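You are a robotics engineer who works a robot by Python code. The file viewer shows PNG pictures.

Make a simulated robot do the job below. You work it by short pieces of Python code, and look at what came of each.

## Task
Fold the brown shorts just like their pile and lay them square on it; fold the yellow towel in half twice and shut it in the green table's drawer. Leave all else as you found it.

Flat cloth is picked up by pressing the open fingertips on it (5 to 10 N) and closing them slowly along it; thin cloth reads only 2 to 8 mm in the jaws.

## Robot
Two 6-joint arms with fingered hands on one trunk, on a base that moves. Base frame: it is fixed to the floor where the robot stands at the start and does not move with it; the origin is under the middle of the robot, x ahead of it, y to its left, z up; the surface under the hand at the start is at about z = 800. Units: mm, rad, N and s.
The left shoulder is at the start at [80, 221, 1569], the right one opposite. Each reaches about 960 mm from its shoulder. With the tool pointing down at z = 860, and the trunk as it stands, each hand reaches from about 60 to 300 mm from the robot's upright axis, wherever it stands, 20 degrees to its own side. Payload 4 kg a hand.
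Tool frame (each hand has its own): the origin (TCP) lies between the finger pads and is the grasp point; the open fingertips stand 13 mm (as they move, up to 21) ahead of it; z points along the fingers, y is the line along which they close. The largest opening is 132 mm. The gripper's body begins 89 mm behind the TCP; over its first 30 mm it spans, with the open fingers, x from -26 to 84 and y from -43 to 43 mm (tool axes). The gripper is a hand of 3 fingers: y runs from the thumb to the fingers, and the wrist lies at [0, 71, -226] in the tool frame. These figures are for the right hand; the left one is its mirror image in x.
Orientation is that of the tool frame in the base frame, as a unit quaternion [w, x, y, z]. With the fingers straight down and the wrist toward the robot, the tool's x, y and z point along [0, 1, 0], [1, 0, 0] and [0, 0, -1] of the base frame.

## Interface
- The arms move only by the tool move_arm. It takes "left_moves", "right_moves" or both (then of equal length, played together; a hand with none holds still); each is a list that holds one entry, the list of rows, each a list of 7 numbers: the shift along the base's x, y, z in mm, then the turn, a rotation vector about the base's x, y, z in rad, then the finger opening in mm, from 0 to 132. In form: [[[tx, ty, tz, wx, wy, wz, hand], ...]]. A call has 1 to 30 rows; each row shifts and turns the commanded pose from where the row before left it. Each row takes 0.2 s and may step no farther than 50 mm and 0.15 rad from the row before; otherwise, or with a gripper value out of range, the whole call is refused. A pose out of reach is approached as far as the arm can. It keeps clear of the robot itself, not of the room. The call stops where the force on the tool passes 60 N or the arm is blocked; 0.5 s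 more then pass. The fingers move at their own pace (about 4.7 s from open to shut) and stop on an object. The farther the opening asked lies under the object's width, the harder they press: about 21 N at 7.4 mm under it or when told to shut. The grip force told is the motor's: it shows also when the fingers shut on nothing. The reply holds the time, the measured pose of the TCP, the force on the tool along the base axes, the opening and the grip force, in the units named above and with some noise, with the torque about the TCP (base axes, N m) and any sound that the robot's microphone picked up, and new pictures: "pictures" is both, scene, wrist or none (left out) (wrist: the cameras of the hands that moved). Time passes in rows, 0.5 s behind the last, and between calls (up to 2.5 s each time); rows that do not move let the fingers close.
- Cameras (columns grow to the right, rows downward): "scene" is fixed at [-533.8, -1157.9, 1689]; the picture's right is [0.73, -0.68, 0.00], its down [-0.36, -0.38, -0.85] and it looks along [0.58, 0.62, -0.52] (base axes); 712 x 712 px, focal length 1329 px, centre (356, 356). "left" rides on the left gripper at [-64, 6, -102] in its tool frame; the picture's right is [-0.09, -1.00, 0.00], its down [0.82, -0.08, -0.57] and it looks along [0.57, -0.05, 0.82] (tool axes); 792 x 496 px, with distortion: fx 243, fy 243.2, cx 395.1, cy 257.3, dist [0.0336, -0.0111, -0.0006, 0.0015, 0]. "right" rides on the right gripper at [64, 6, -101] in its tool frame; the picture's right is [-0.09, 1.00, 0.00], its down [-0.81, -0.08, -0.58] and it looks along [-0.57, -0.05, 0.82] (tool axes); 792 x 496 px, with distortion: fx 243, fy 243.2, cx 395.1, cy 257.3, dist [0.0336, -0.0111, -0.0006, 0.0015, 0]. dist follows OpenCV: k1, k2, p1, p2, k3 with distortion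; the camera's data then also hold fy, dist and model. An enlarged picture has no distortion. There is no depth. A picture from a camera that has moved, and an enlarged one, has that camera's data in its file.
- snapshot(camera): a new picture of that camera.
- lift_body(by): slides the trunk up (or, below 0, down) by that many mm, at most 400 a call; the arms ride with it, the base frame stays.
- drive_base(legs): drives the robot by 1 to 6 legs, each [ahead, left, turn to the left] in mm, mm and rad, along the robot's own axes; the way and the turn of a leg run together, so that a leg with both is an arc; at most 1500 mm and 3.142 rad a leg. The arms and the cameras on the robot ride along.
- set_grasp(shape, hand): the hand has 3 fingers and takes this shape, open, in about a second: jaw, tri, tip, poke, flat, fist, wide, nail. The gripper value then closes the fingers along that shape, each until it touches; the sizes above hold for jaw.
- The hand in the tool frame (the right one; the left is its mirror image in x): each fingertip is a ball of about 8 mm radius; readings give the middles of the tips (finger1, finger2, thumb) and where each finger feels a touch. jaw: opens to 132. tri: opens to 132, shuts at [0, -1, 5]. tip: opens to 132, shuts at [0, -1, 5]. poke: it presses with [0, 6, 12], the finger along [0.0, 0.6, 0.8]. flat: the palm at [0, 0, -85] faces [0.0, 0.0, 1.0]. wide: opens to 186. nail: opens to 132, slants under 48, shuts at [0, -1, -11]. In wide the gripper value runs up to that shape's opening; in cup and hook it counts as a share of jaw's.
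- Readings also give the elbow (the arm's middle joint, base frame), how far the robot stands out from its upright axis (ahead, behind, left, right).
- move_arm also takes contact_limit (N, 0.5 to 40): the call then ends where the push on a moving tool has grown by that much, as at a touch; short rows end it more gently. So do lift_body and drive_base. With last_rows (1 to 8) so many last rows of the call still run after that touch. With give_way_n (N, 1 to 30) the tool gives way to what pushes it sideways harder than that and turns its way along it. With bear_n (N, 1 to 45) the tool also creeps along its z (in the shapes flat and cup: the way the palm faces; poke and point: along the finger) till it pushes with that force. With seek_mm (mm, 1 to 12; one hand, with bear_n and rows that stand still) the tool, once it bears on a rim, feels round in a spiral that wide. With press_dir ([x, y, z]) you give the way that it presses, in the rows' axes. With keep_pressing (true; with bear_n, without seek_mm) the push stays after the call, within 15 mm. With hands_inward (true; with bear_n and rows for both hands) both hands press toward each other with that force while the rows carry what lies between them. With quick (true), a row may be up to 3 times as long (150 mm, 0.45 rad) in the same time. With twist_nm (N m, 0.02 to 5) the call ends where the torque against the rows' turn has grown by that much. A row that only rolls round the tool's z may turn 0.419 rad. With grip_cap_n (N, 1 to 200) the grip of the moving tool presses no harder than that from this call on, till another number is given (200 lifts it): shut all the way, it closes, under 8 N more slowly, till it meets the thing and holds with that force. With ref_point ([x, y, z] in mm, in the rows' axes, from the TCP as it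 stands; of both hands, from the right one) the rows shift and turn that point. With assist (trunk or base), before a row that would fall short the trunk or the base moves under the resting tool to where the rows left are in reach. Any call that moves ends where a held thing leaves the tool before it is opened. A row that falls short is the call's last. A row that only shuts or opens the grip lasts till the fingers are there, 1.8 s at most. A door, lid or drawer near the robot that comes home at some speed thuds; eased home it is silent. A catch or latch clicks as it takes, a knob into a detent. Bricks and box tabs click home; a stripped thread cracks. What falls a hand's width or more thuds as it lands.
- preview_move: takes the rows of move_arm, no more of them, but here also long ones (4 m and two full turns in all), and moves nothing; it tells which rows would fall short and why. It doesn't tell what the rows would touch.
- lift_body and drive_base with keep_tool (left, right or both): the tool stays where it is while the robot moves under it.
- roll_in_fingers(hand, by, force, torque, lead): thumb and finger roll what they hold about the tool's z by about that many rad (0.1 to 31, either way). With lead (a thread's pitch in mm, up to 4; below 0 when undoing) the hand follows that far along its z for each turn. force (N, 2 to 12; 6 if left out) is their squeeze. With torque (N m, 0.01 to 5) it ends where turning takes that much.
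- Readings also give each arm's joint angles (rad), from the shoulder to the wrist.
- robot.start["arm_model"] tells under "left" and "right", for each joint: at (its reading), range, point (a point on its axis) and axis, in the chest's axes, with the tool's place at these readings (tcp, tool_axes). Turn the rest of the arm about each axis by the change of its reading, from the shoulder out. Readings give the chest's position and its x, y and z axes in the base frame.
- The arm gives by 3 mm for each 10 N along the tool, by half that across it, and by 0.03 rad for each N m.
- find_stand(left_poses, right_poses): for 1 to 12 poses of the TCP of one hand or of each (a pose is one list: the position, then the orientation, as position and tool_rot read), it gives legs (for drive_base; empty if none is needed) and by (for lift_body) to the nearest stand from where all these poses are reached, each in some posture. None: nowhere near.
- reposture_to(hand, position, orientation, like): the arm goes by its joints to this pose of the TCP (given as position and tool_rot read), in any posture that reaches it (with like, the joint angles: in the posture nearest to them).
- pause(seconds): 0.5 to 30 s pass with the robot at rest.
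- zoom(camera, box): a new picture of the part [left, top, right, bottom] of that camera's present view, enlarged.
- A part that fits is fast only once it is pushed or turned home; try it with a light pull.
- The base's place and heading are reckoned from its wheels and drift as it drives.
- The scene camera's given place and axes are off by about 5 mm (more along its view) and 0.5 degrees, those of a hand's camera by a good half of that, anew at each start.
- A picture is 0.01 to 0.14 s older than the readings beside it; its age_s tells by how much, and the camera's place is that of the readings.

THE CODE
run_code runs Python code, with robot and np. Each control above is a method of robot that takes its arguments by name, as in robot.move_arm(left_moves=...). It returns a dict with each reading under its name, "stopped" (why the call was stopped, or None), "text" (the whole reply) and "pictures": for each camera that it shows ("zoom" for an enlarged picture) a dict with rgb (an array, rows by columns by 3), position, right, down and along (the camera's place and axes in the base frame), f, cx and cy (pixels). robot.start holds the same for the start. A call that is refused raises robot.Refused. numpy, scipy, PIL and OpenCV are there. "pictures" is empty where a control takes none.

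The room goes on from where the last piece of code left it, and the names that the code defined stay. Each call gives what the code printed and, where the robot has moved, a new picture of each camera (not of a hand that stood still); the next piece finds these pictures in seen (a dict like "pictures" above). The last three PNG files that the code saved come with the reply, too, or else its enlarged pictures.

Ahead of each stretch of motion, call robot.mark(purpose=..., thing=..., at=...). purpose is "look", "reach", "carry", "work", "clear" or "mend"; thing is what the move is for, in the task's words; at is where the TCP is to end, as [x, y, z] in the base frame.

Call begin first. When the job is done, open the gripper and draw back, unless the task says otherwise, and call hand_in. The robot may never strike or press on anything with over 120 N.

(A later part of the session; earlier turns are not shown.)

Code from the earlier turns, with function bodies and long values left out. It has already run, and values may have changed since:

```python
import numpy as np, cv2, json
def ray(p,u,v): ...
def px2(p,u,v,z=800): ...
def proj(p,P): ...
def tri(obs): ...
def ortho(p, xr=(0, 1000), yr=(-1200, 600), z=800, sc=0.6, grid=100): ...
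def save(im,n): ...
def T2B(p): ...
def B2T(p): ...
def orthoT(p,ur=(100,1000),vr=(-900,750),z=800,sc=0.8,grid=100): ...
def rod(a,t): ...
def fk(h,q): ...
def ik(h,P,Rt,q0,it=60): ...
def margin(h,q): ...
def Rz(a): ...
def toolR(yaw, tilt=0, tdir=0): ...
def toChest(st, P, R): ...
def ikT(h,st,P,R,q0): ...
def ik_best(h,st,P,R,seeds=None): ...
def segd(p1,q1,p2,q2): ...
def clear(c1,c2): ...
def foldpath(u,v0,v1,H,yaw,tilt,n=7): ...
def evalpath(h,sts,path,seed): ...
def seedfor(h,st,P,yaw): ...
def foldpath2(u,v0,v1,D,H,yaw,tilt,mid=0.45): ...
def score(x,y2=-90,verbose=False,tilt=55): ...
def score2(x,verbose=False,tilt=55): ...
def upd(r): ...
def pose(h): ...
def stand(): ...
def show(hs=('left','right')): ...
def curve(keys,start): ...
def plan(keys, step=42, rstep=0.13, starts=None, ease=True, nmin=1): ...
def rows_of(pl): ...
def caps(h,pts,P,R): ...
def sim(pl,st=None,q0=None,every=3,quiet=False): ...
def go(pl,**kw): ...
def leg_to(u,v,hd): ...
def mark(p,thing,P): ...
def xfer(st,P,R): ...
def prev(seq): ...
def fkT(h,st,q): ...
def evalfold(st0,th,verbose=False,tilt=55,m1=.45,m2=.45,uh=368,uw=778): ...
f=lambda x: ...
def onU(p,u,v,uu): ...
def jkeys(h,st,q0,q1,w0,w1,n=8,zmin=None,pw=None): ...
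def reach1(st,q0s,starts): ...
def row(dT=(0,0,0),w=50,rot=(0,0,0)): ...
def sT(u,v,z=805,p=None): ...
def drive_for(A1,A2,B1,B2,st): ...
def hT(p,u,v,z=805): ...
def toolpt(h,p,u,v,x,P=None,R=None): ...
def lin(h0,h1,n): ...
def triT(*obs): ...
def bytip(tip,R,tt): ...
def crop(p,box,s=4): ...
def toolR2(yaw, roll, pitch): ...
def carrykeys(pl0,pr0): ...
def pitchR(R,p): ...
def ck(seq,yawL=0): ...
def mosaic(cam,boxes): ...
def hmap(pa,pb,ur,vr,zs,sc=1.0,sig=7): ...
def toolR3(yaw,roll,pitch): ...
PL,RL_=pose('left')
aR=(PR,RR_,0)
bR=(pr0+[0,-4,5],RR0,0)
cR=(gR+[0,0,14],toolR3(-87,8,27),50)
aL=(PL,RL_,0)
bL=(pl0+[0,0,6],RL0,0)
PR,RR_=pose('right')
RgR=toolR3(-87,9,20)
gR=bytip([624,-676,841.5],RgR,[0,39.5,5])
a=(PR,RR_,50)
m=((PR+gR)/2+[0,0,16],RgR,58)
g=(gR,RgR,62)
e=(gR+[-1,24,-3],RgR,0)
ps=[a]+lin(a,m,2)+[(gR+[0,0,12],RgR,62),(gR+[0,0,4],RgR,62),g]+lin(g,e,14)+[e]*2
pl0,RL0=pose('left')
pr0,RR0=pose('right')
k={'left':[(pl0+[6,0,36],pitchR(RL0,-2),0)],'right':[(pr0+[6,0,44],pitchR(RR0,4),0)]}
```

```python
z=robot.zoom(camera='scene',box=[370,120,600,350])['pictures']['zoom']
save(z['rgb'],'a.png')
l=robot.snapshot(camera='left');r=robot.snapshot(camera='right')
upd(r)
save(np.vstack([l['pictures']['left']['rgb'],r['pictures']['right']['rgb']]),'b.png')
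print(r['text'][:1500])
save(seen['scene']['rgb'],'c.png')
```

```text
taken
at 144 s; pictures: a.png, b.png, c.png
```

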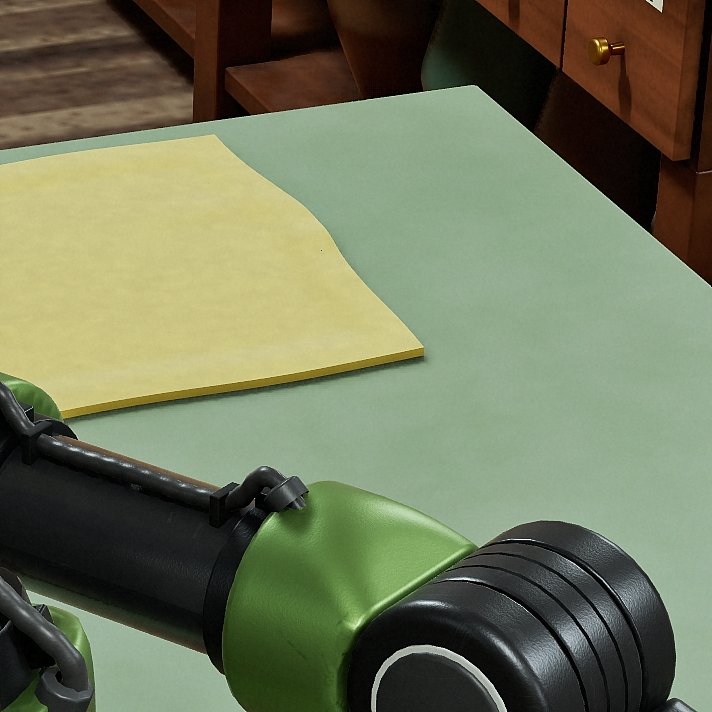

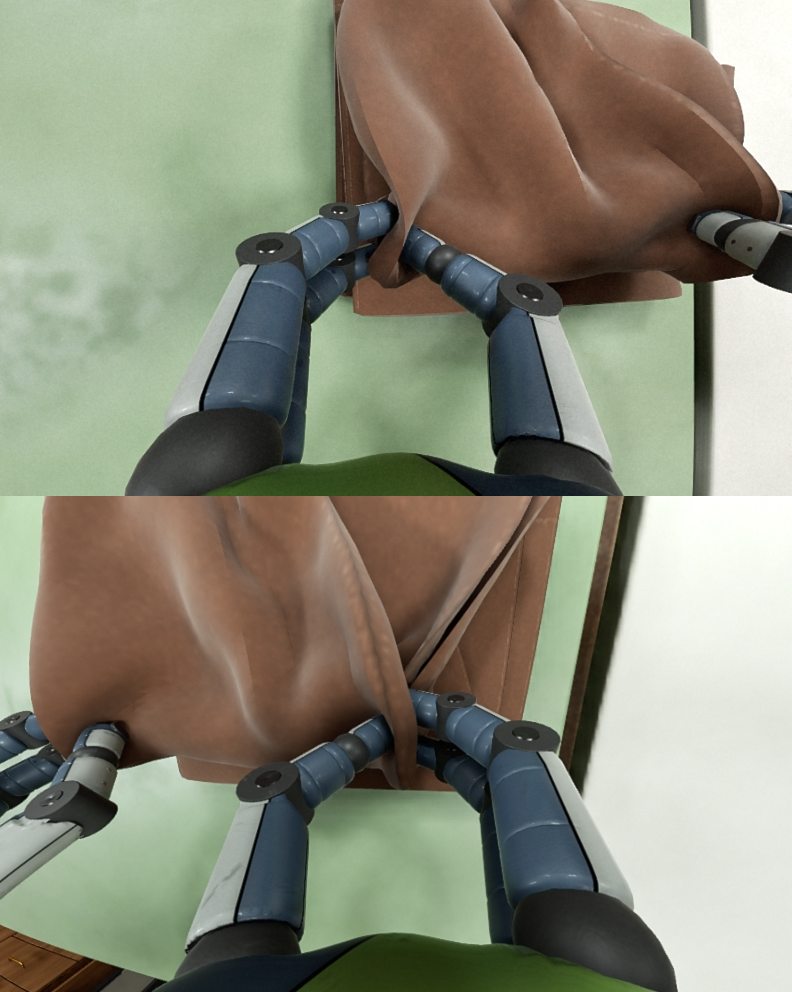

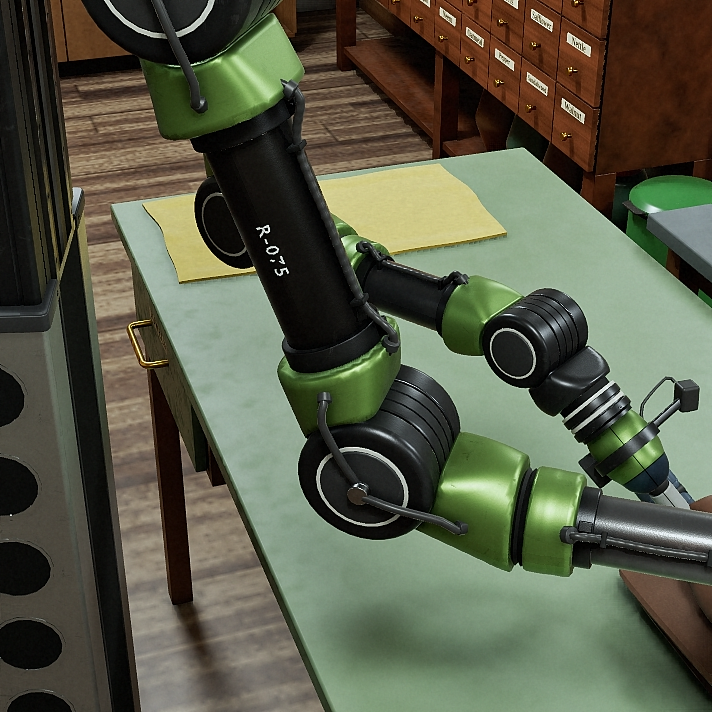

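```python
print(pl0,pr0,RL0[:,2],RR0[:,2])
S={h:(*pose(h),0) for h in('left','right')}
keys=ck([(40,0,135,3),(120,0,225,9),(205,0,275,14)])
pl=plan(keys,step=30,starts=S);q=sim(pl,every=2)
```

```text
[ 602.67 -428.12  860.  ] [ 617.15 -616.67  852.2 ] [ 0.61 -0.07 -0.79] [ 0.33  0.17 -0.93]
0  l [ 609. -428.  895.] q[-0.76 -0.    1.61  0.   -0.67  2.32] e0.000 el1100 wr1074 r [ 623. -614.  893.] q[ 0.37  0.24  1.33  0.9  -1.86  0.83] e0.000 el1121 wr1086 cl 118
2  l [ 619. -428.  939.] q[-0.75 -0.    1.72 -0.01 -0.76  2.3 ] e0.000 el1100 wr1113 r [ 633. -616.  933.] q[ 0.36  0.27  1.42  0.93 -1.92  0.93] e0.000 el1124 wr1127 cl 119
4  l [ 642. -428.  993.] q[-0.72  0.03  1.82 -0.   -0.87  2.24] e0.000 el1102 wr1161 r [ 656. -617.  986.] q[ 0.33  0.33  1.48  0.96 -1.97  1.07] e0.000 el1134 wr1181 cl 121
6  l [ 676. -428. 1041.] q[-0.66  0.1   1.86  0.02 -0.95  2.16] e0.000 el1106 wr1202 r [ 691. -617. 1033.] q[ 0.3   0.41  1.49  1.01 -1.97  1.13] e0.000 el1148 wr1224 cl 121
8  l [ 719. -428. 1082.] q[-0.6   0.18  1.86  0.06 -1.    2.07] e0.000 el1114 wr1235 r [ 733. -617. 1074.] q[ 0.27  0.51  1.44  1.03 -1.94  1.16] e0.000 el1168 wr1260 cl 121
10  l [ 768. -428. 1116.] q[-0.53  0.28  1.81  0.11 -1.02  1.98] e0.000 el1125 wr1261 r [ 782. -617. 1108.] q[ 0.24  0.63  1.32  1.04 -1.88  1.14] e0.000 el1196 wr1289 cl 121
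12  l [ 808. -428. 1135.] q[-0.48  0.35  1.74  0.15 -1.01  1.9 ] e0.000 el1136 wr1273 r [ 822. -617. 1127.] q[ 0.21  0.73  1.19  1.04 -1.82  1.1 ] e0.000 el1222 wr1303 cl 121
rows 12 err 0.000 margin 0.03 clear 118 maxdq 0.08
at 144 s; pictures: none, as the robot has not moved
```

```python
seq=[(40,135,3,12),(120,225,8,20),(200,275,12,26)]
keys={'left':[(pl0+[a,0,c],pitchR(RL0,p),0) for a,c,p,p2 in seq],'right':[(pr0+[a,0,c+8],pitchR(RR0,p2),0) for a,c,p,p2 in seq]}
pl=plan(keys,step=26,starts=S);q=sim(pl,every=3)
mark('mend','brown shorts',keys['left'][-1][0])
r=go(pl);show()
```

```text
0  l [ 609. -428.  895.] q[-0.76 -0.    1.61  0.   -0.67  2.32] e0.000 el1100 wr1074 r [ 623. -614.  893.] q[ 0.37  0.24  1.33  0.9  -1.86  0.83] e0.000 el1121 wr1086 cl 118
3  l [ 624. -428.  954.] q[-0.74  0.01  1.75 -0.01 -0.79  2.29] e0.000 el1101 wr1126 r [ 638. -616.  953.] q[ 0.37  0.24  1.49  0.97 -1.91  0.91] e0.000 el1121 wr1139 cl 119
6  l [ 658. -428. 1019.] q[-0.69  0.06  1.85  0.01 -0.92  2.2 ] e0.000 el1104 wr1183 r [ 672. -617. 1019.] q[ 0.36  0.3   1.57  1.05 -1.91  0.99] e0.000 el1129 wr1195 cl 119
9  l [ 709. -428. 1074.] q[-0.61  0.17  1.86  0.07 -1.01  2.09] e0.000 el1112 wr1230 r [ 724. -617. 1074.] q[ 0.31  0.41  1.54  1.1  -1.87  1.02] e0.000 el1147 wr1239 cl 118
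12  l [ 769. -428. 1118.] q[-0.52  0.29  1.81  0.12 -1.05  1.98] e0.000 el1127 wr1267 r [ 784. -617. 1119.] q[ 0.27  0.54  1.43  1.12 -1.79  1.  ] e0.000 el1174 wr1272 cl 118
14  l [ 803. -428. 1135.] q[-0.48  0.35  1.75  0.16 -1.04  1.93] e0.000 el1137 wr1279 r [ 817. -617. 1135.] q[ 0.25  0.61  1.33  1.13 -1.74  0.96] e0.000 el1192 wr1282 cl 118
rows 14 err 0.000 margin 0.09 clear 118 maxdq 0.07
t 148.5 stopped None stand [ 146.1 -210.2  -15.5 1475.2]
left P [ 802.1 -428.5 1134.8] y [ 0.06  1.   -0.02] z [ 0.76 -0.06 -0.64] w 10.1 g 21.4 F [-3.   2.4  0.1] q [-0.47  0.34  0.    1.77  0.16 -1.05  1.92] 
   tips [[-11.2, 7.5, 2.7], [10.9, 8.4, 4.7], [0.1, -7.0, 0.3]]
right P [ 817.5 -616.  1135.1] y [ 0.16 -0.98 -0.1 ] z [ 0.71  0.18 -0.68] w 7.4 g 9.8 F [-1.  -1.4 -1.2] q [ 0.23  0.6   0.    1.36  1.12 -1.73  0.98] 
   tips [[11.7, 8.3, 5.2], [-12.2, 8.6, 4.0], [-0.2, -6.6, 1.0]]
at 149 s; pictures: scene, right, left
```

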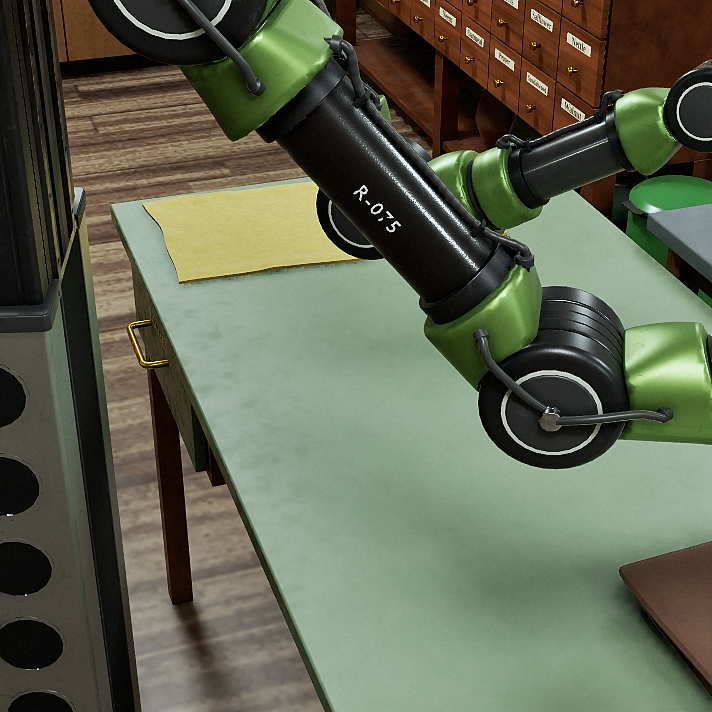

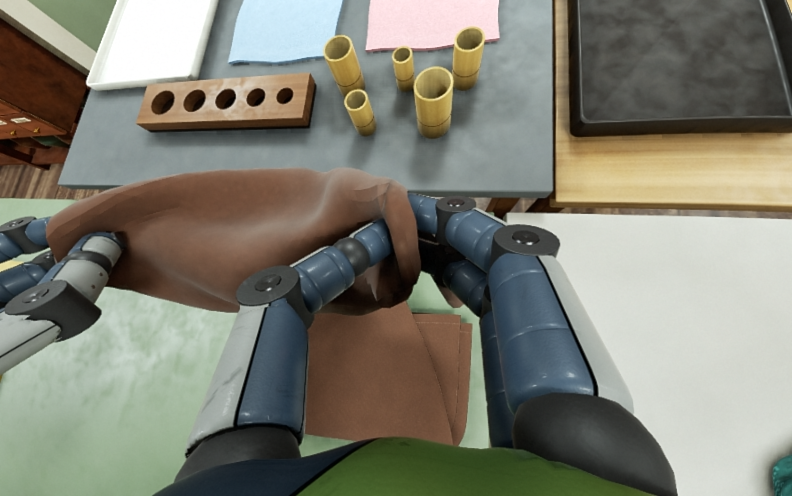

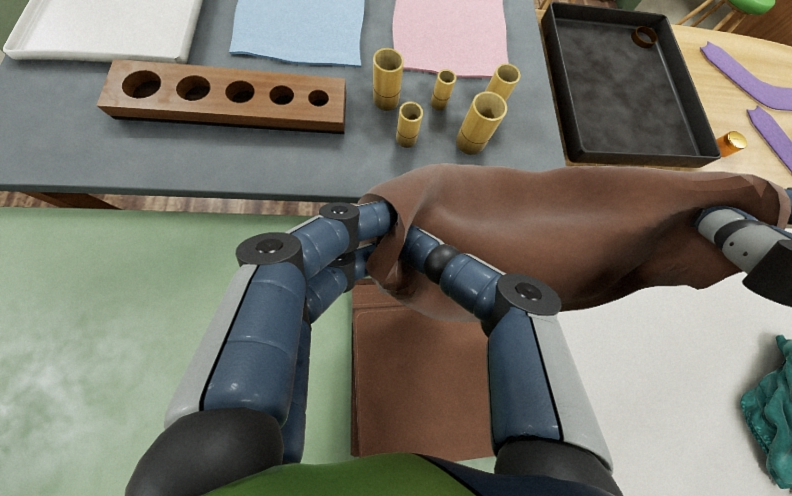

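```python
S={h:(*pose(h),0) for h in('left','right')}
seq=[(850,1122,12,26),(845,1082,10,24),(788,1022,6,18),(705,952,2,12)]
keys={'left':[(np.array([a,-428,c]),pitchR(RL0,p),0) for a,c,p,p2 in seq],'right':[(np.array([a+12,-616.5,c]),pitchR(RR0,p2),0) for a,c,p,p2 in seq]}
pl=plan(keys,step=18,starts=S);q=sim(pl,every=3)
mark('mend','brown shorts',keys['left'][-1][0])
r=go(pl);show()
```

```text
0  l [ 802. -428. 1135.] q[-0.48  0.36  1.75  0.16 -1.05  1.93] e0.000 el1137 wr1279 r [ 818. -616. 1135.] q[ 0.24  0.61  1.34  1.12 -1.73  0.96] e0.000 el1191 wr1282 cl 117
3  l [ 845. -428. 1127.] q[-0.42  0.43  1.61  0.22 -0.99  1.85] e0.000 el1150 wr1271 r [ 858. -616. 1127.] q[ 0.21  0.72  1.13  1.1  -1.66  0.88] e0.000 el1218 wr1274 cl 118
6  l [ 843. -428. 1077.] q[-0.42  0.4   1.52  0.26 -0.9   1.84] e0.000 el1145 wr1227 r [ 855. -616. 1077.] q[ 0.21  0.71  1.    1.07 -1.63  0.81] e0.000 el1218 wr1231 cl 118
9  l [ 806. -428. 1038.] q[-0.45  0.32  1.55  0.25 -0.87  1.89] e0.000 el1131 wr1196 r [ 818. -616. 1038.] q[ 0.23  0.63  1.07  1.05 -1.67  0.83] e0.000 el1195 wr1202 cl 118
12  l [ 767. -428. 1003.] q[-0.5   0.24  1.57  0.22 -0.83  1.95] e0.000 el1120 wr1165 r [ 779. -616. 1003.] q[ 0.25  0.54  1.14  1.02 -1.71  0.84] e0.000 el1173 wr1174 cl 118
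15  l [ 726. -428.  969.] q[-0.56  0.16  1.59  0.19 -0.78  2.02] e0.000 el1112 wr1136 r [ 738. -616.  969.] q[ 0.28  0.45  1.21  0.99 -1.74  0.84] e0.000 el1154 wr1146 cl 118
17  l [ 705. -428.  952.] q[-0.59  0.13  1.59  0.16 -0.75  2.06] e0.000 el1108 wr1122 r [ 717. -616.  952.] q[ 0.3   0.4   1.23  0.98 -1.76  0.83] e0.000 el1146 wr1132 cl 118
rows 17 err 0.000 margin 0.25 clear 117 maxdq 0.09
t 153.7 stopped None stand [ 146.  -210.2  -15.5 1475.2]
left P [ 704.4 -428.2  952.2] y [ 0.06  1.   -0.04] z [ 0.64 -0.07 -0.76] w 10.1 g 21.1 F [-2.   1.8  0.7] q [-0.58  0.12  0.    1.61  0.16 -0.76  2.05] 
   tips [[-11.2, 7.5, 2.7], [10.9, 8.4, 4.7], [0.1, -7.0, 0.3]]
right P [ 717.  -616.6  951.5] y [ 0.12 -0.98 -0.13] z [ 0.52  0.17 -0.84] w 4.8 g 8.9 F [-0.2 -0.8  0.5] q [ 0.28  0.4   0.    1.25  0.98 -1.75  0.85] 
   tips [[11.7, 8.3, 5.2], [-12.2, 8.6, 4.0], [-0.4, -6.4, 1.9]]
at 154 s; pictures: scene, right, left
```

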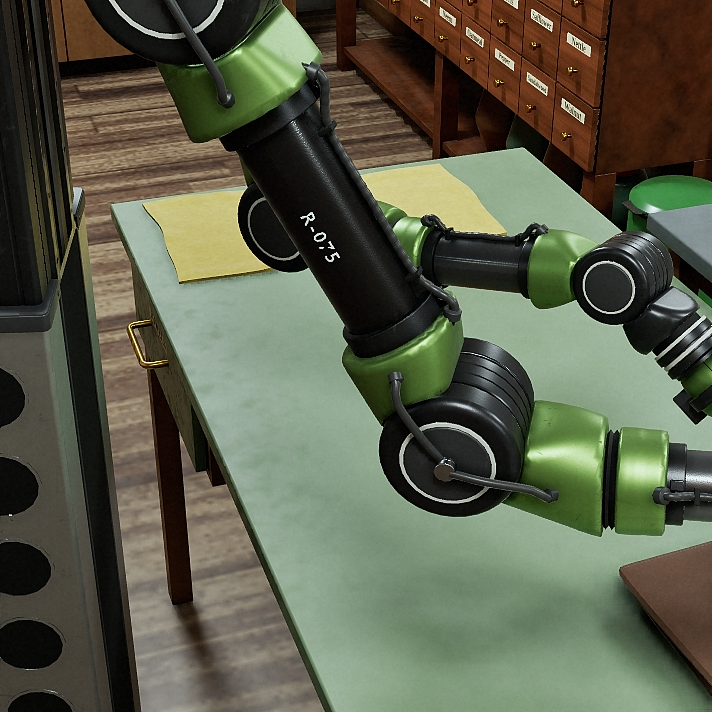

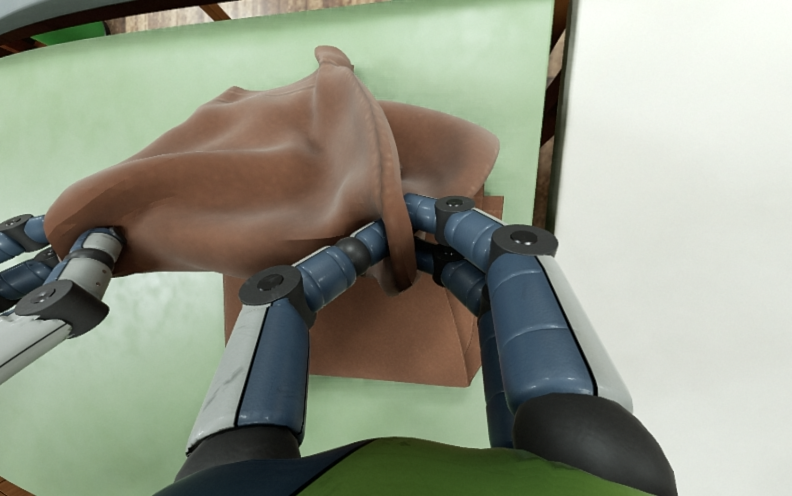

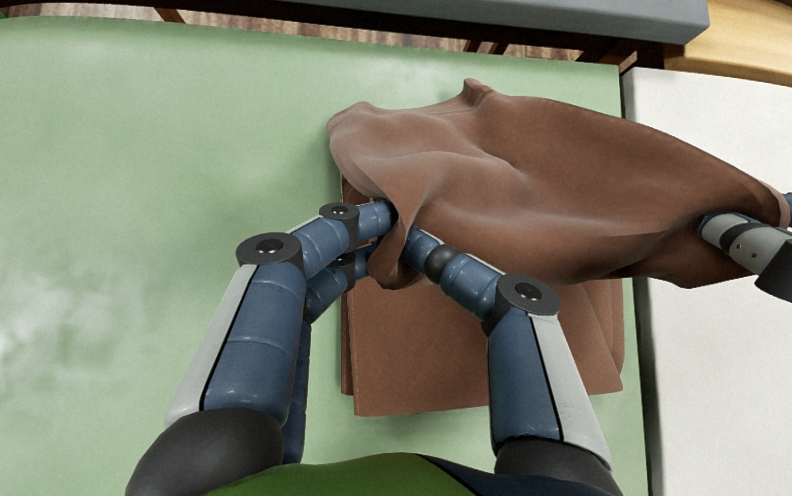

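```python
zl=robot.zoom(camera='left',box=[300,50,560,210])['pictures']['zoom'];save(zl['rgb'],'a.png')
zr=robot.zoom(camera='right',box=[180,20,520,230])['pictures']['zoom'];save(zr['rgb'],'b.png')
save(np.hstack([orthoT(seen[h],(520,960),(-740,-330),835,1.6,50) for h in('left','right')]),'c.png')
```

```text
at 154 s; pictures: a.png, b.png, c.png
```

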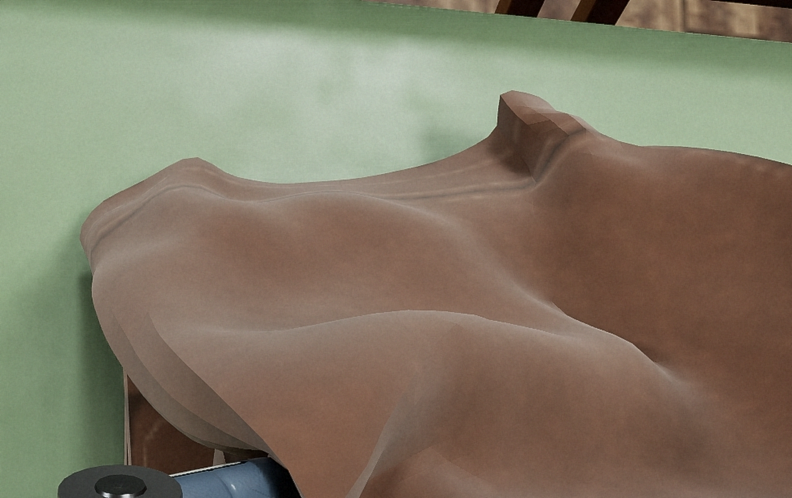

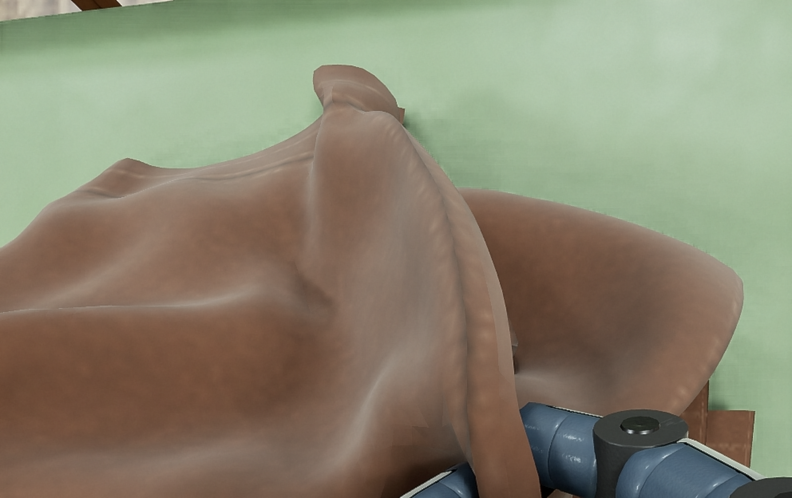

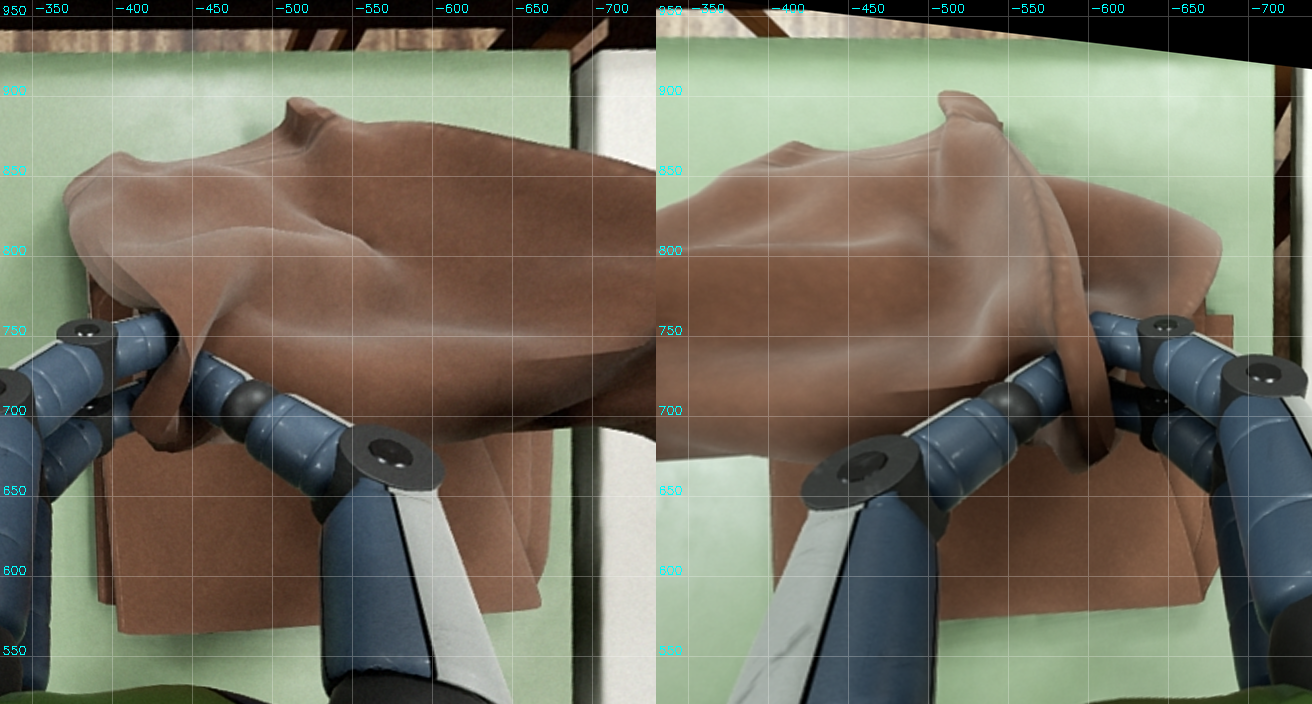

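```python
S={h:(*pose(h),0) for h in('left','right')}
seq=[(640,900,0,6),(597,870,0,2),(586,861,0,0)]
keys={'left':[(np.array([a,-428,c]),pitchR(RL0,p),0) for a,c,p,p2 in seq],'right':[(np.array([a+10,-617,c-2]),pitchR(RR0,p2+3),0) for a,c,p,p2 in seq]}
pl=plan(keys,step=16,starts=S);q=sim(pl,every=3)
mark('mend','brown shorts',keys['left'][-1][0])
r=go(pl);show()
```

```text
0  l [ 704. -428.  952.] q[-0.59  0.13  1.59  0.16 -0.76  2.06] e0.000 el1108 wr1122 r [ 717. -617.  952.] q[ 0.3   0.4   1.23  0.98 -1.75  0.83] e0.000 el1146 wr1132 cl 118
3  l [ 676. -428.  929.] q[-0.64  0.08  1.58  0.12 -0.71  2.12] e0.000 el1105 wr1100 r [ 687. -617.  927.] q[ 0.33  0.34  1.26  0.96 -1.77  0.8 ] e0.000 el1135 wr1110 cl 118
6  l [ 641. -428.  901.] q[-0.7   0.03  1.57  0.06 -0.65  2.21] e0.000 el1102 wr1075 r [ 651. -617.  899.] q[ 0.36  0.27  1.29  0.94 -1.79  0.76] e0.000 el1125 wr1084 cl 119
9  l [ 604. -428.  875.] q[-0.78 -0.01  1.54 -0.06 -0.58  2.36] e0.000 el1100 wr1049 r [ 614. -617.  873.] q[ 0.4   0.22  1.3   0.9  -1.82  0.74] e0.000 el1118 wr1064 cl 119
11  l [ 586. -428.  861.] q[-0.82 -0.03  1.52 -0.13 -0.54  2.44] e0.000 el1099 wr1035 r [ 596. -617.  859.] q[ 0.41  0.2   1.3   0.86 -1.83  0.75] e0.000 el1116 wr1054 cl 120
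rows 11 err 0.000 margin 0.17 clear 118 maxdq 0.06
t 156.5 stopped None stand [ 146.1 -210.2  -15.5 1475.3]
left P [ 586.3 -427.9  861.2] y [ 0.06  1.   -0.05] z [ 0.62 -0.08 -0.78] w 10.1 g 21.6 F [-1.3  2.5  1.5] q [-0.81 -0.04  0.    1.54 -0.11 -0.53  2.43] 
   tips [[-11.2, 7.5, 2.7], [10.9, 8.4, 4.7], [0.1, -7.0, 0.3]]
right P [ 595.9 -616.4  859.8] y [ 0.11 -0.98 -0.13] z [ 0.38  0.17 -0.91] w 4.6 g 9.9 F [ 1.7 -0.6  2.1] q [ 0.39  0.19  0.    1.32  0.86 -1.83  0.76] 
   tips [[11.7, 8.3, 5.2], [-12.2, 8.6, 4.0], [-0.4, -6.4, 1.9]]
at 157 s; pictures: scene, right, left
```

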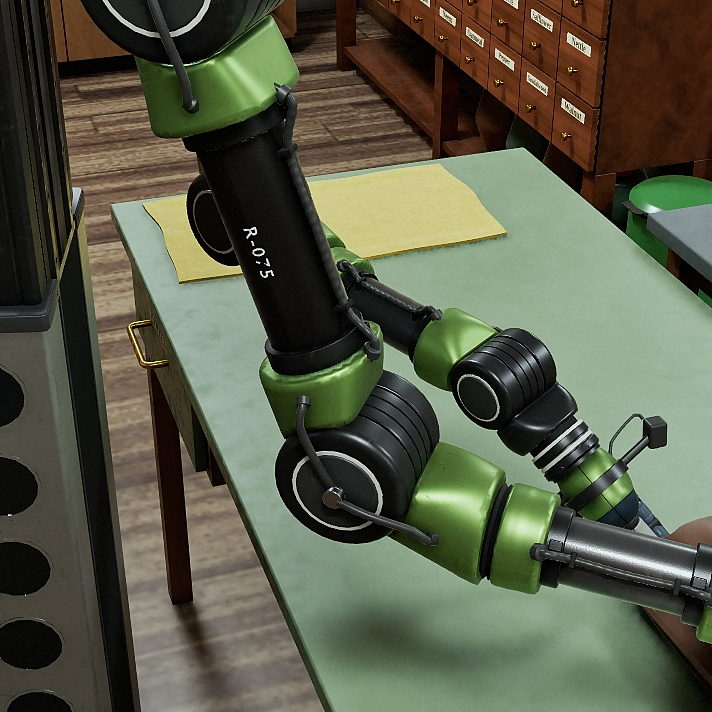

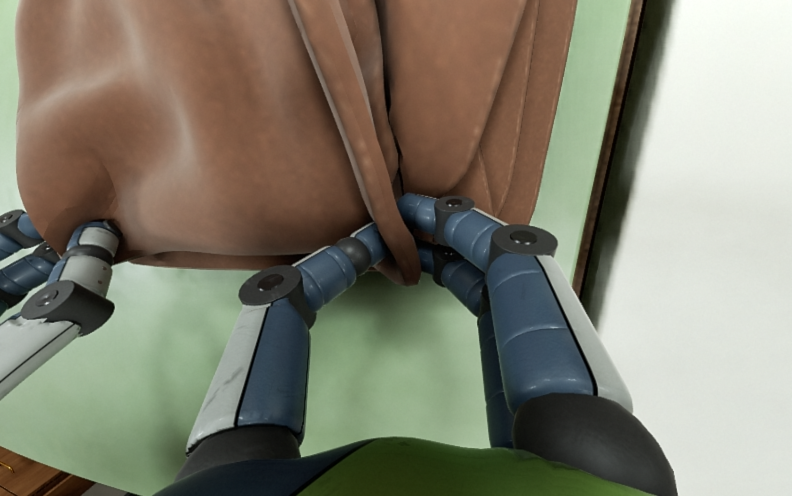

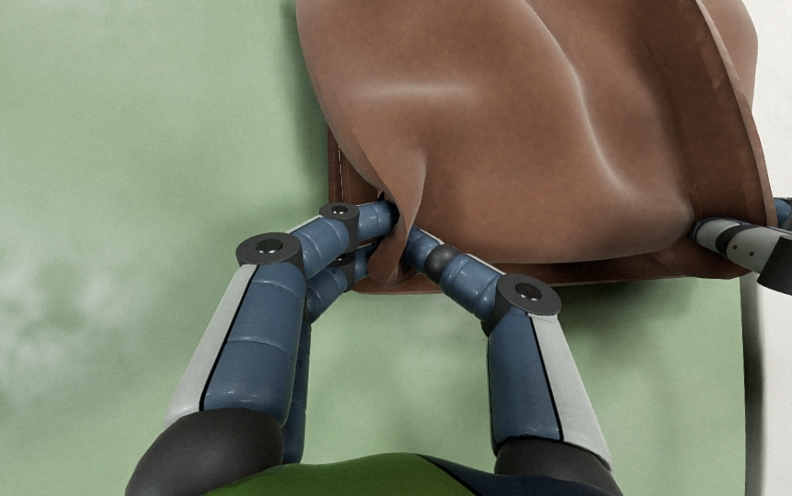

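```python
save(np.hstack([orthoT(seen[h],(500,760),(-740,-330),828,1.6,50) for h in('left','right')]),'a.png')
save(np.hstack([orthoT(seen[h],(500,760),(-740,-330),852,1.6,50) for h in('left','right')]),'b.png')
z=robot.zoom(camera='scene',box=[590,490,712,712])['pictures']['zoom'];save(z['rgb'],'c.png')
```

```text
at 157 s; pictures: a.png, b.png, c.png
```

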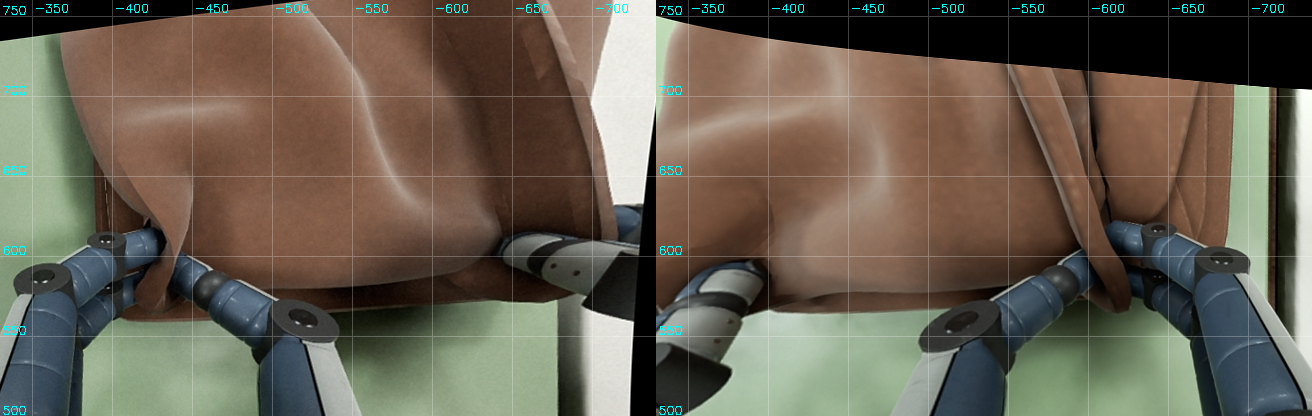

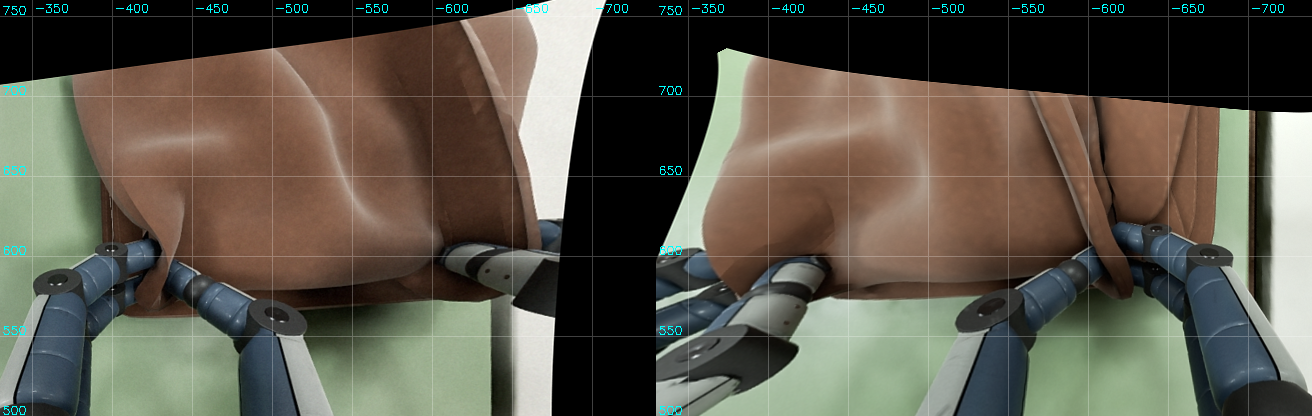

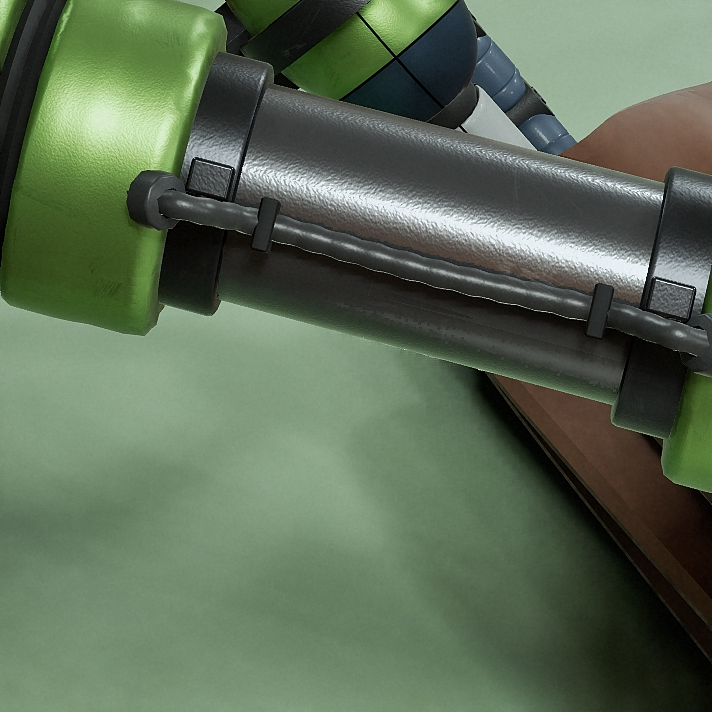

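```python
S={h:(*pose(h),0) for h in('left','right')}
PL,RL=pose('left');PR,RR=pose('right')
d=np.array([-9,-9,-1])
pl=plan({'left':[(PL+d,RL,0)],'right':[(PR+d+[0,-3,0],RR,0)]},step=6,starts=S)
mark('mend','brown shorts',PL+d)
r=go(pl)
PL,RL=pose('left');PR,RR=pose('right')
mark('clear','brown shorts',PL+[-40,22,140])
n=8
rl=[row((0,22/n,0.5),min(52,14+i*7)) for i in range(n)];rr=[row((0,-22/n,0.5),min(52,14+i*7)) for i in range(n)]
r=upd(robot.move_arm(left_moves=[rl],right_moves=[rr]));show()
PL,RL=pose('left');PR,RR=pose('right')
keys={'left':[(PL+[-22,4,22],RL,52),(PL+[-20,0,90],pitchR(RL,3),52),(np.array([600,-420,1005]),pitchR(RL,6),52)],
      'right':[(PR+[-22,-4,22],RR,52),(PR+[-20,0,90],pitchR(RR,12),52),(np.array([610,-640,1005]),pitchR(RR,20),52)]}
pl=plan(keys,step=25);sim(pl,quiet=True)
r=go(pl);show()
```

```text
t 160.1 stopped None stand [ 146.1 -210.2  -15.5 1475.2]
left P [ 577.1 -415.7  864.7] y [ 0.06  1.   -0.05] z [ 0.61 -0.08 -0.79] w 50.9 g 0.1 F [-2.4  1.7  1.2] q [-0.82 -0.09  0.    1.59 -0.12 -0.55  2.44] 
   tips [[-12.2, 33.5, 4.3], [12.3, 33.0, 4.9], [0.5, -34.5, 4.0]]
right P [ 586.8 -650.3  862.1] y [ 0.11 -0.98 -0.13] z [ 0.38  0.17 -0.91] w 51.4 g 0.0 F [-0.1 -0.7  0.5] q [ 0.46  0.24  0.    1.27  0.84 -1.88  0.71] 
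   tips [[12.1, 33.3, 5.1], [-12.0, 34.3, 4.7], [0.6, -34.8, 4.6]]
rows 8 err 0.011 margin 0.00 clear 149 maxdq 0.10
t 162.3 stopped None stand [ 146.  -210.2  -15.5 1475.2]
left P [ 599.6 -419.3 1004.6] y [ 0.07  1.   -0.03] z [ 0.69 -0.07 -0.72] w 51.0 g 0.0 F [-2.8  2.6  1.3] q [-0.81 -0.07  0.    1.94 -0.13 -0.87  2.33] 
   tips [[-12.2, 33.5, 4.3], [11.4, 33.8, 5.2], [0.5, -34.5, 4.0]]
right P [ 609.5 -640.4 1005.6] y [ 0.15 -0.98 -0.11] z [ 0.67  0.18 -0.72] w 51.4 g 0.0 F [-0.9 -1.6 -0.4] q [ 0.51  0.14  0.    1.69  1.12 -1.95  0.78] 
   tips [[12.1, 33.3, 5.1], [-12.0, 34.3, 4.7], [0.6, -34.8, 4.6]]
at 162 s; pictures: scene, right, left
```

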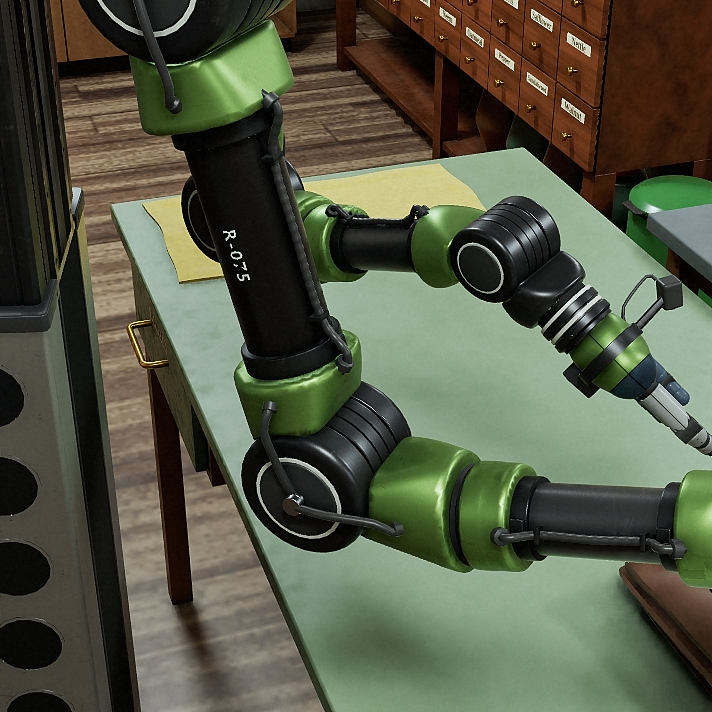

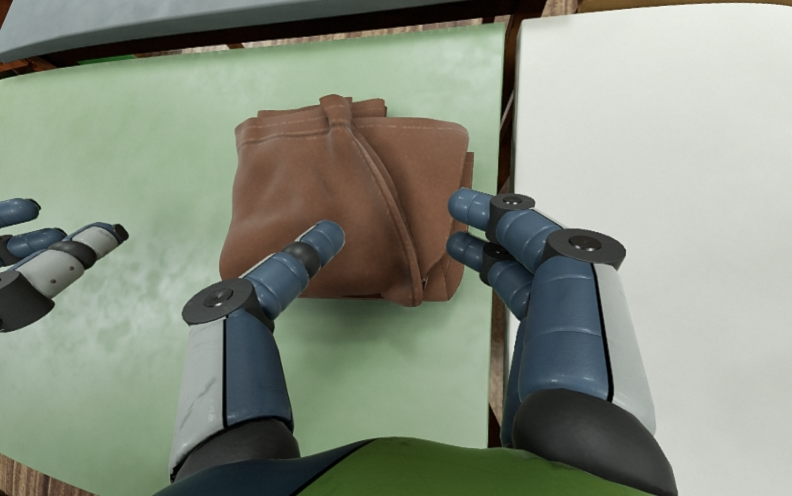

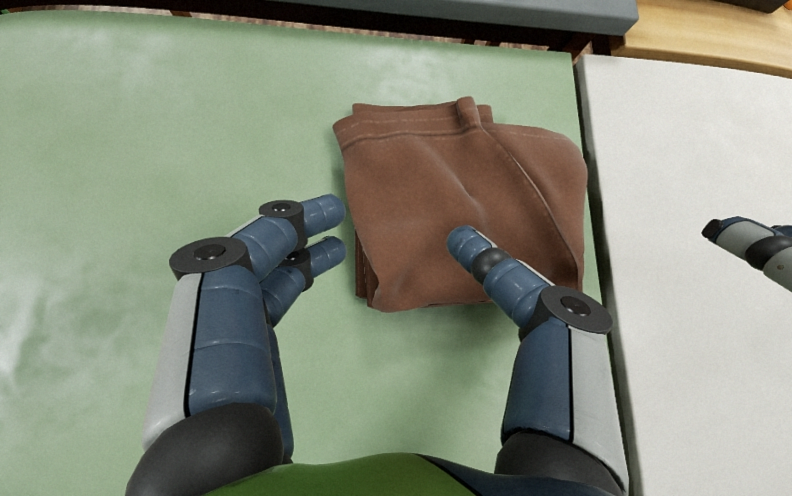

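```python
zl=robot.zoom(camera='left',box=[300,75,620,325])['pictures']['zoom'];save(zl['rgb'],'a.png')
zr=robot.zoom(camera='right',box=[190,75,510,325])['pictures']['zoom'];save(zr['rgb'],'b.png')
save(np.hstack([orthoT(seen[h],(520,900),(-740,-330),840,1.6,50) for h in('left','right')]),'c.png')
```

```text
at 162 s; pictures: a.png, b.png, c.png
```

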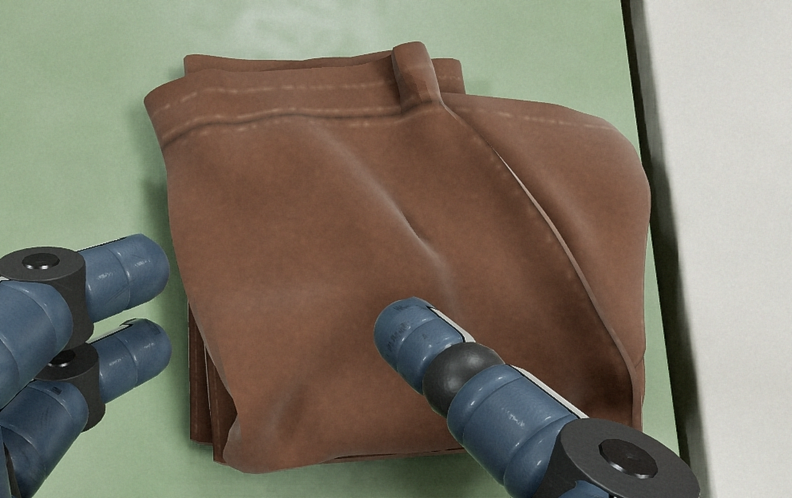

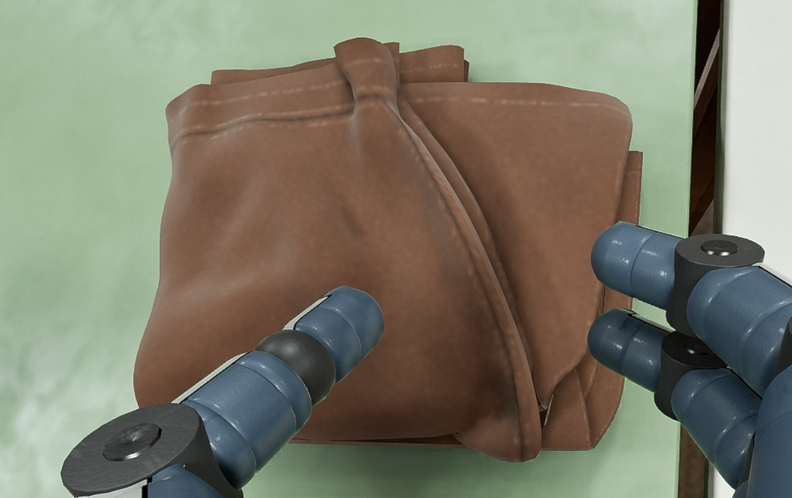

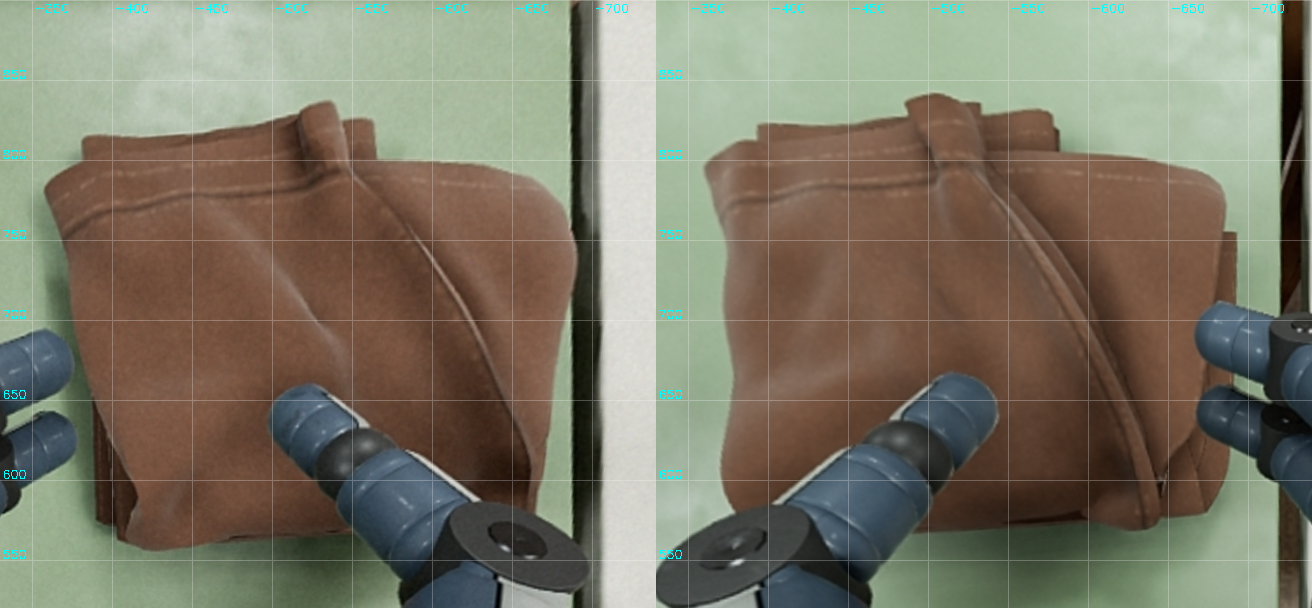

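```python
zl=robot.zoom(camera='left',box=[430,85,520,141])['pictures']['zoom'];save(zl['rgb'],'a.png')
zr=robot.zoom(camera='right',box=[300,85,400,148])['pictures']['zoom'];save(zr['rgb'],'b.png')
zl2=robot.zoom(camera='left',box=[320,90,430,160])['pictures']['zoom'];
zr2=robot.zoom(camera='right',box=[220,95,330,165])['pictures']['zoom'];save(np.vstack([zl2['rgb'],zr2['rgb']]),'c.png')
```

```text
at 162 s; pictures: a.png, b.png, c.png
```

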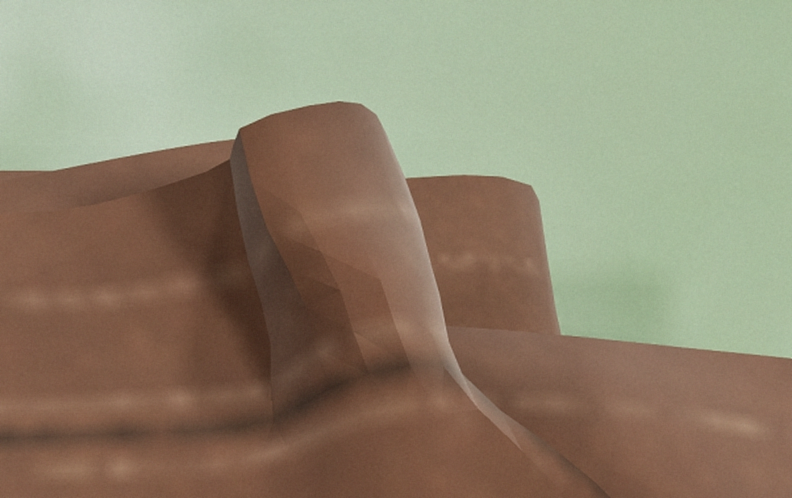

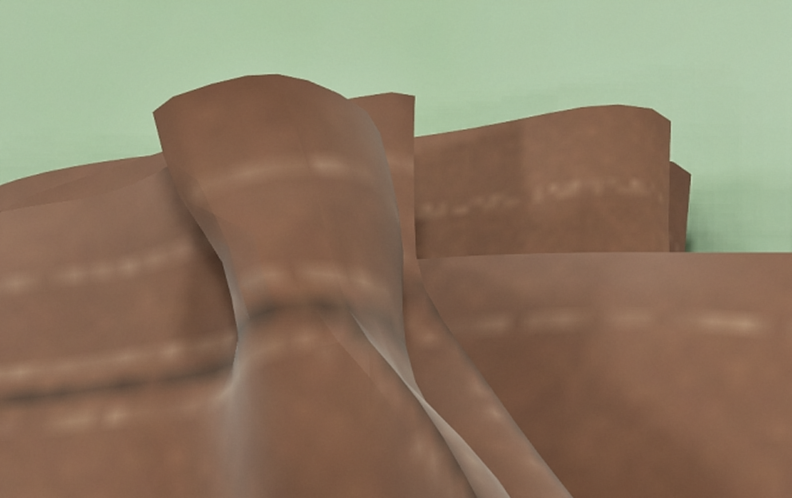

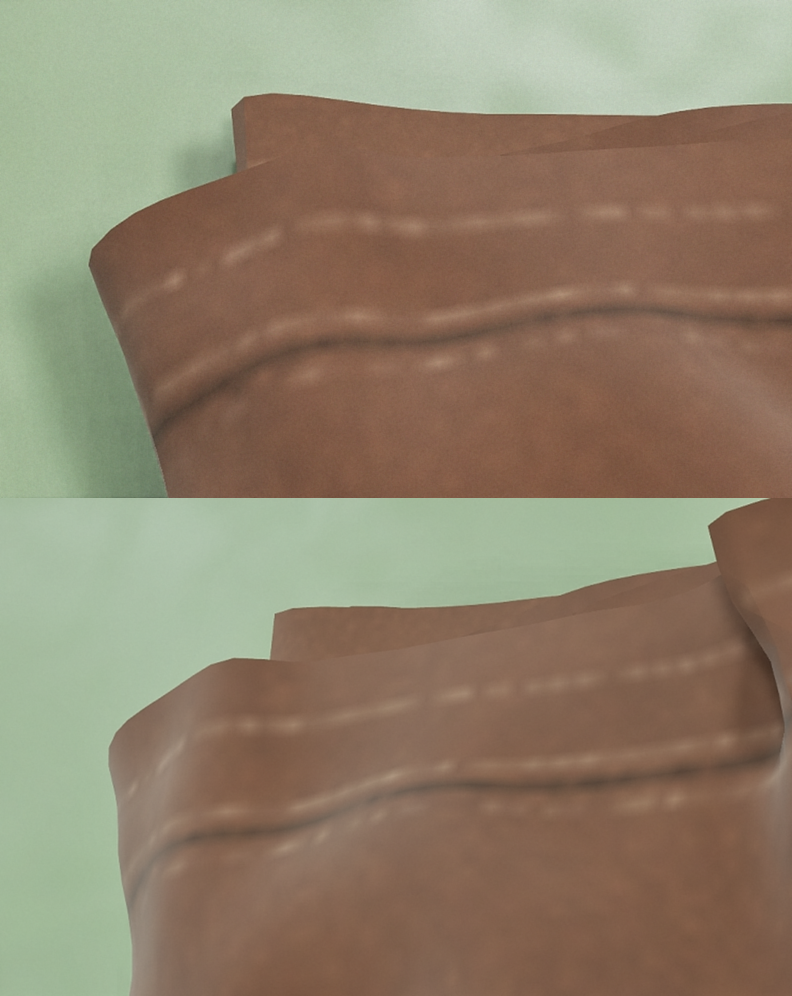

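```python
print('curl tip',triT((zl,241,129),(zr,153,112)))
print('curl base-left',triT((zl,272,425),(zr,238,335)))
print('curl top',triT((zl,340,101),(zr,270,74)))
print('curl neck right',triT((zl,447,365),(zr,403,330)))
print('pile far right',triT((zl,536,188),(zr,668,120)))
print('pile far left',triT((zl2,240,98),(zr2,276,613-498)))
print('waist left',triT((zl2,92,255),(zr2,110,745-498)))
print('waist left seam',triT((zl2,157,428),(zr2,130,900-498)))
print('waist seam mid',triT((zl2,440,335),(zr2,300,822-498)))
for z in (835,845,855):print(z,'inner corner',hT(zr,414,95,z))
```

```text
curl tip (array([ 805. , -506.3,  871.6]), array([2.1, 2.1]))
curl base-left (array([ 777. , -516. ,  854.4]), array([4.3, 4.3]))
curl top (array([ 814.4, -522.3,  867.1]), array([2., 2.]))
curl neck right (array([ 783.5, -541.7,  853. ]), array([0.2, 0.2]))
pile far right (array([ 840.5, -573.4,  823.7]), array([1.2, 1.2]))
pile far left (array([ 830.7, -380.8,  824.6]), array([2.9, 2.9]))
waist left (array([ 792.9, -356.3,  833.3]), array([5.1, 5.1]))
waist left seam (array([ 758.1, -369. ,  835.6]), array([4.5, 4.5]))
waist seam mid (array([ 766.4, -417.5,  850.5]), array([2.6, 2.6]))
835 inner corner [ 839.95 -530.97]
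845 inner corner [ 831.22 -535.51]
855 inner corner [ 822.5  -540.06]
at 162 s; pictures: none, as the robot has not moved
```

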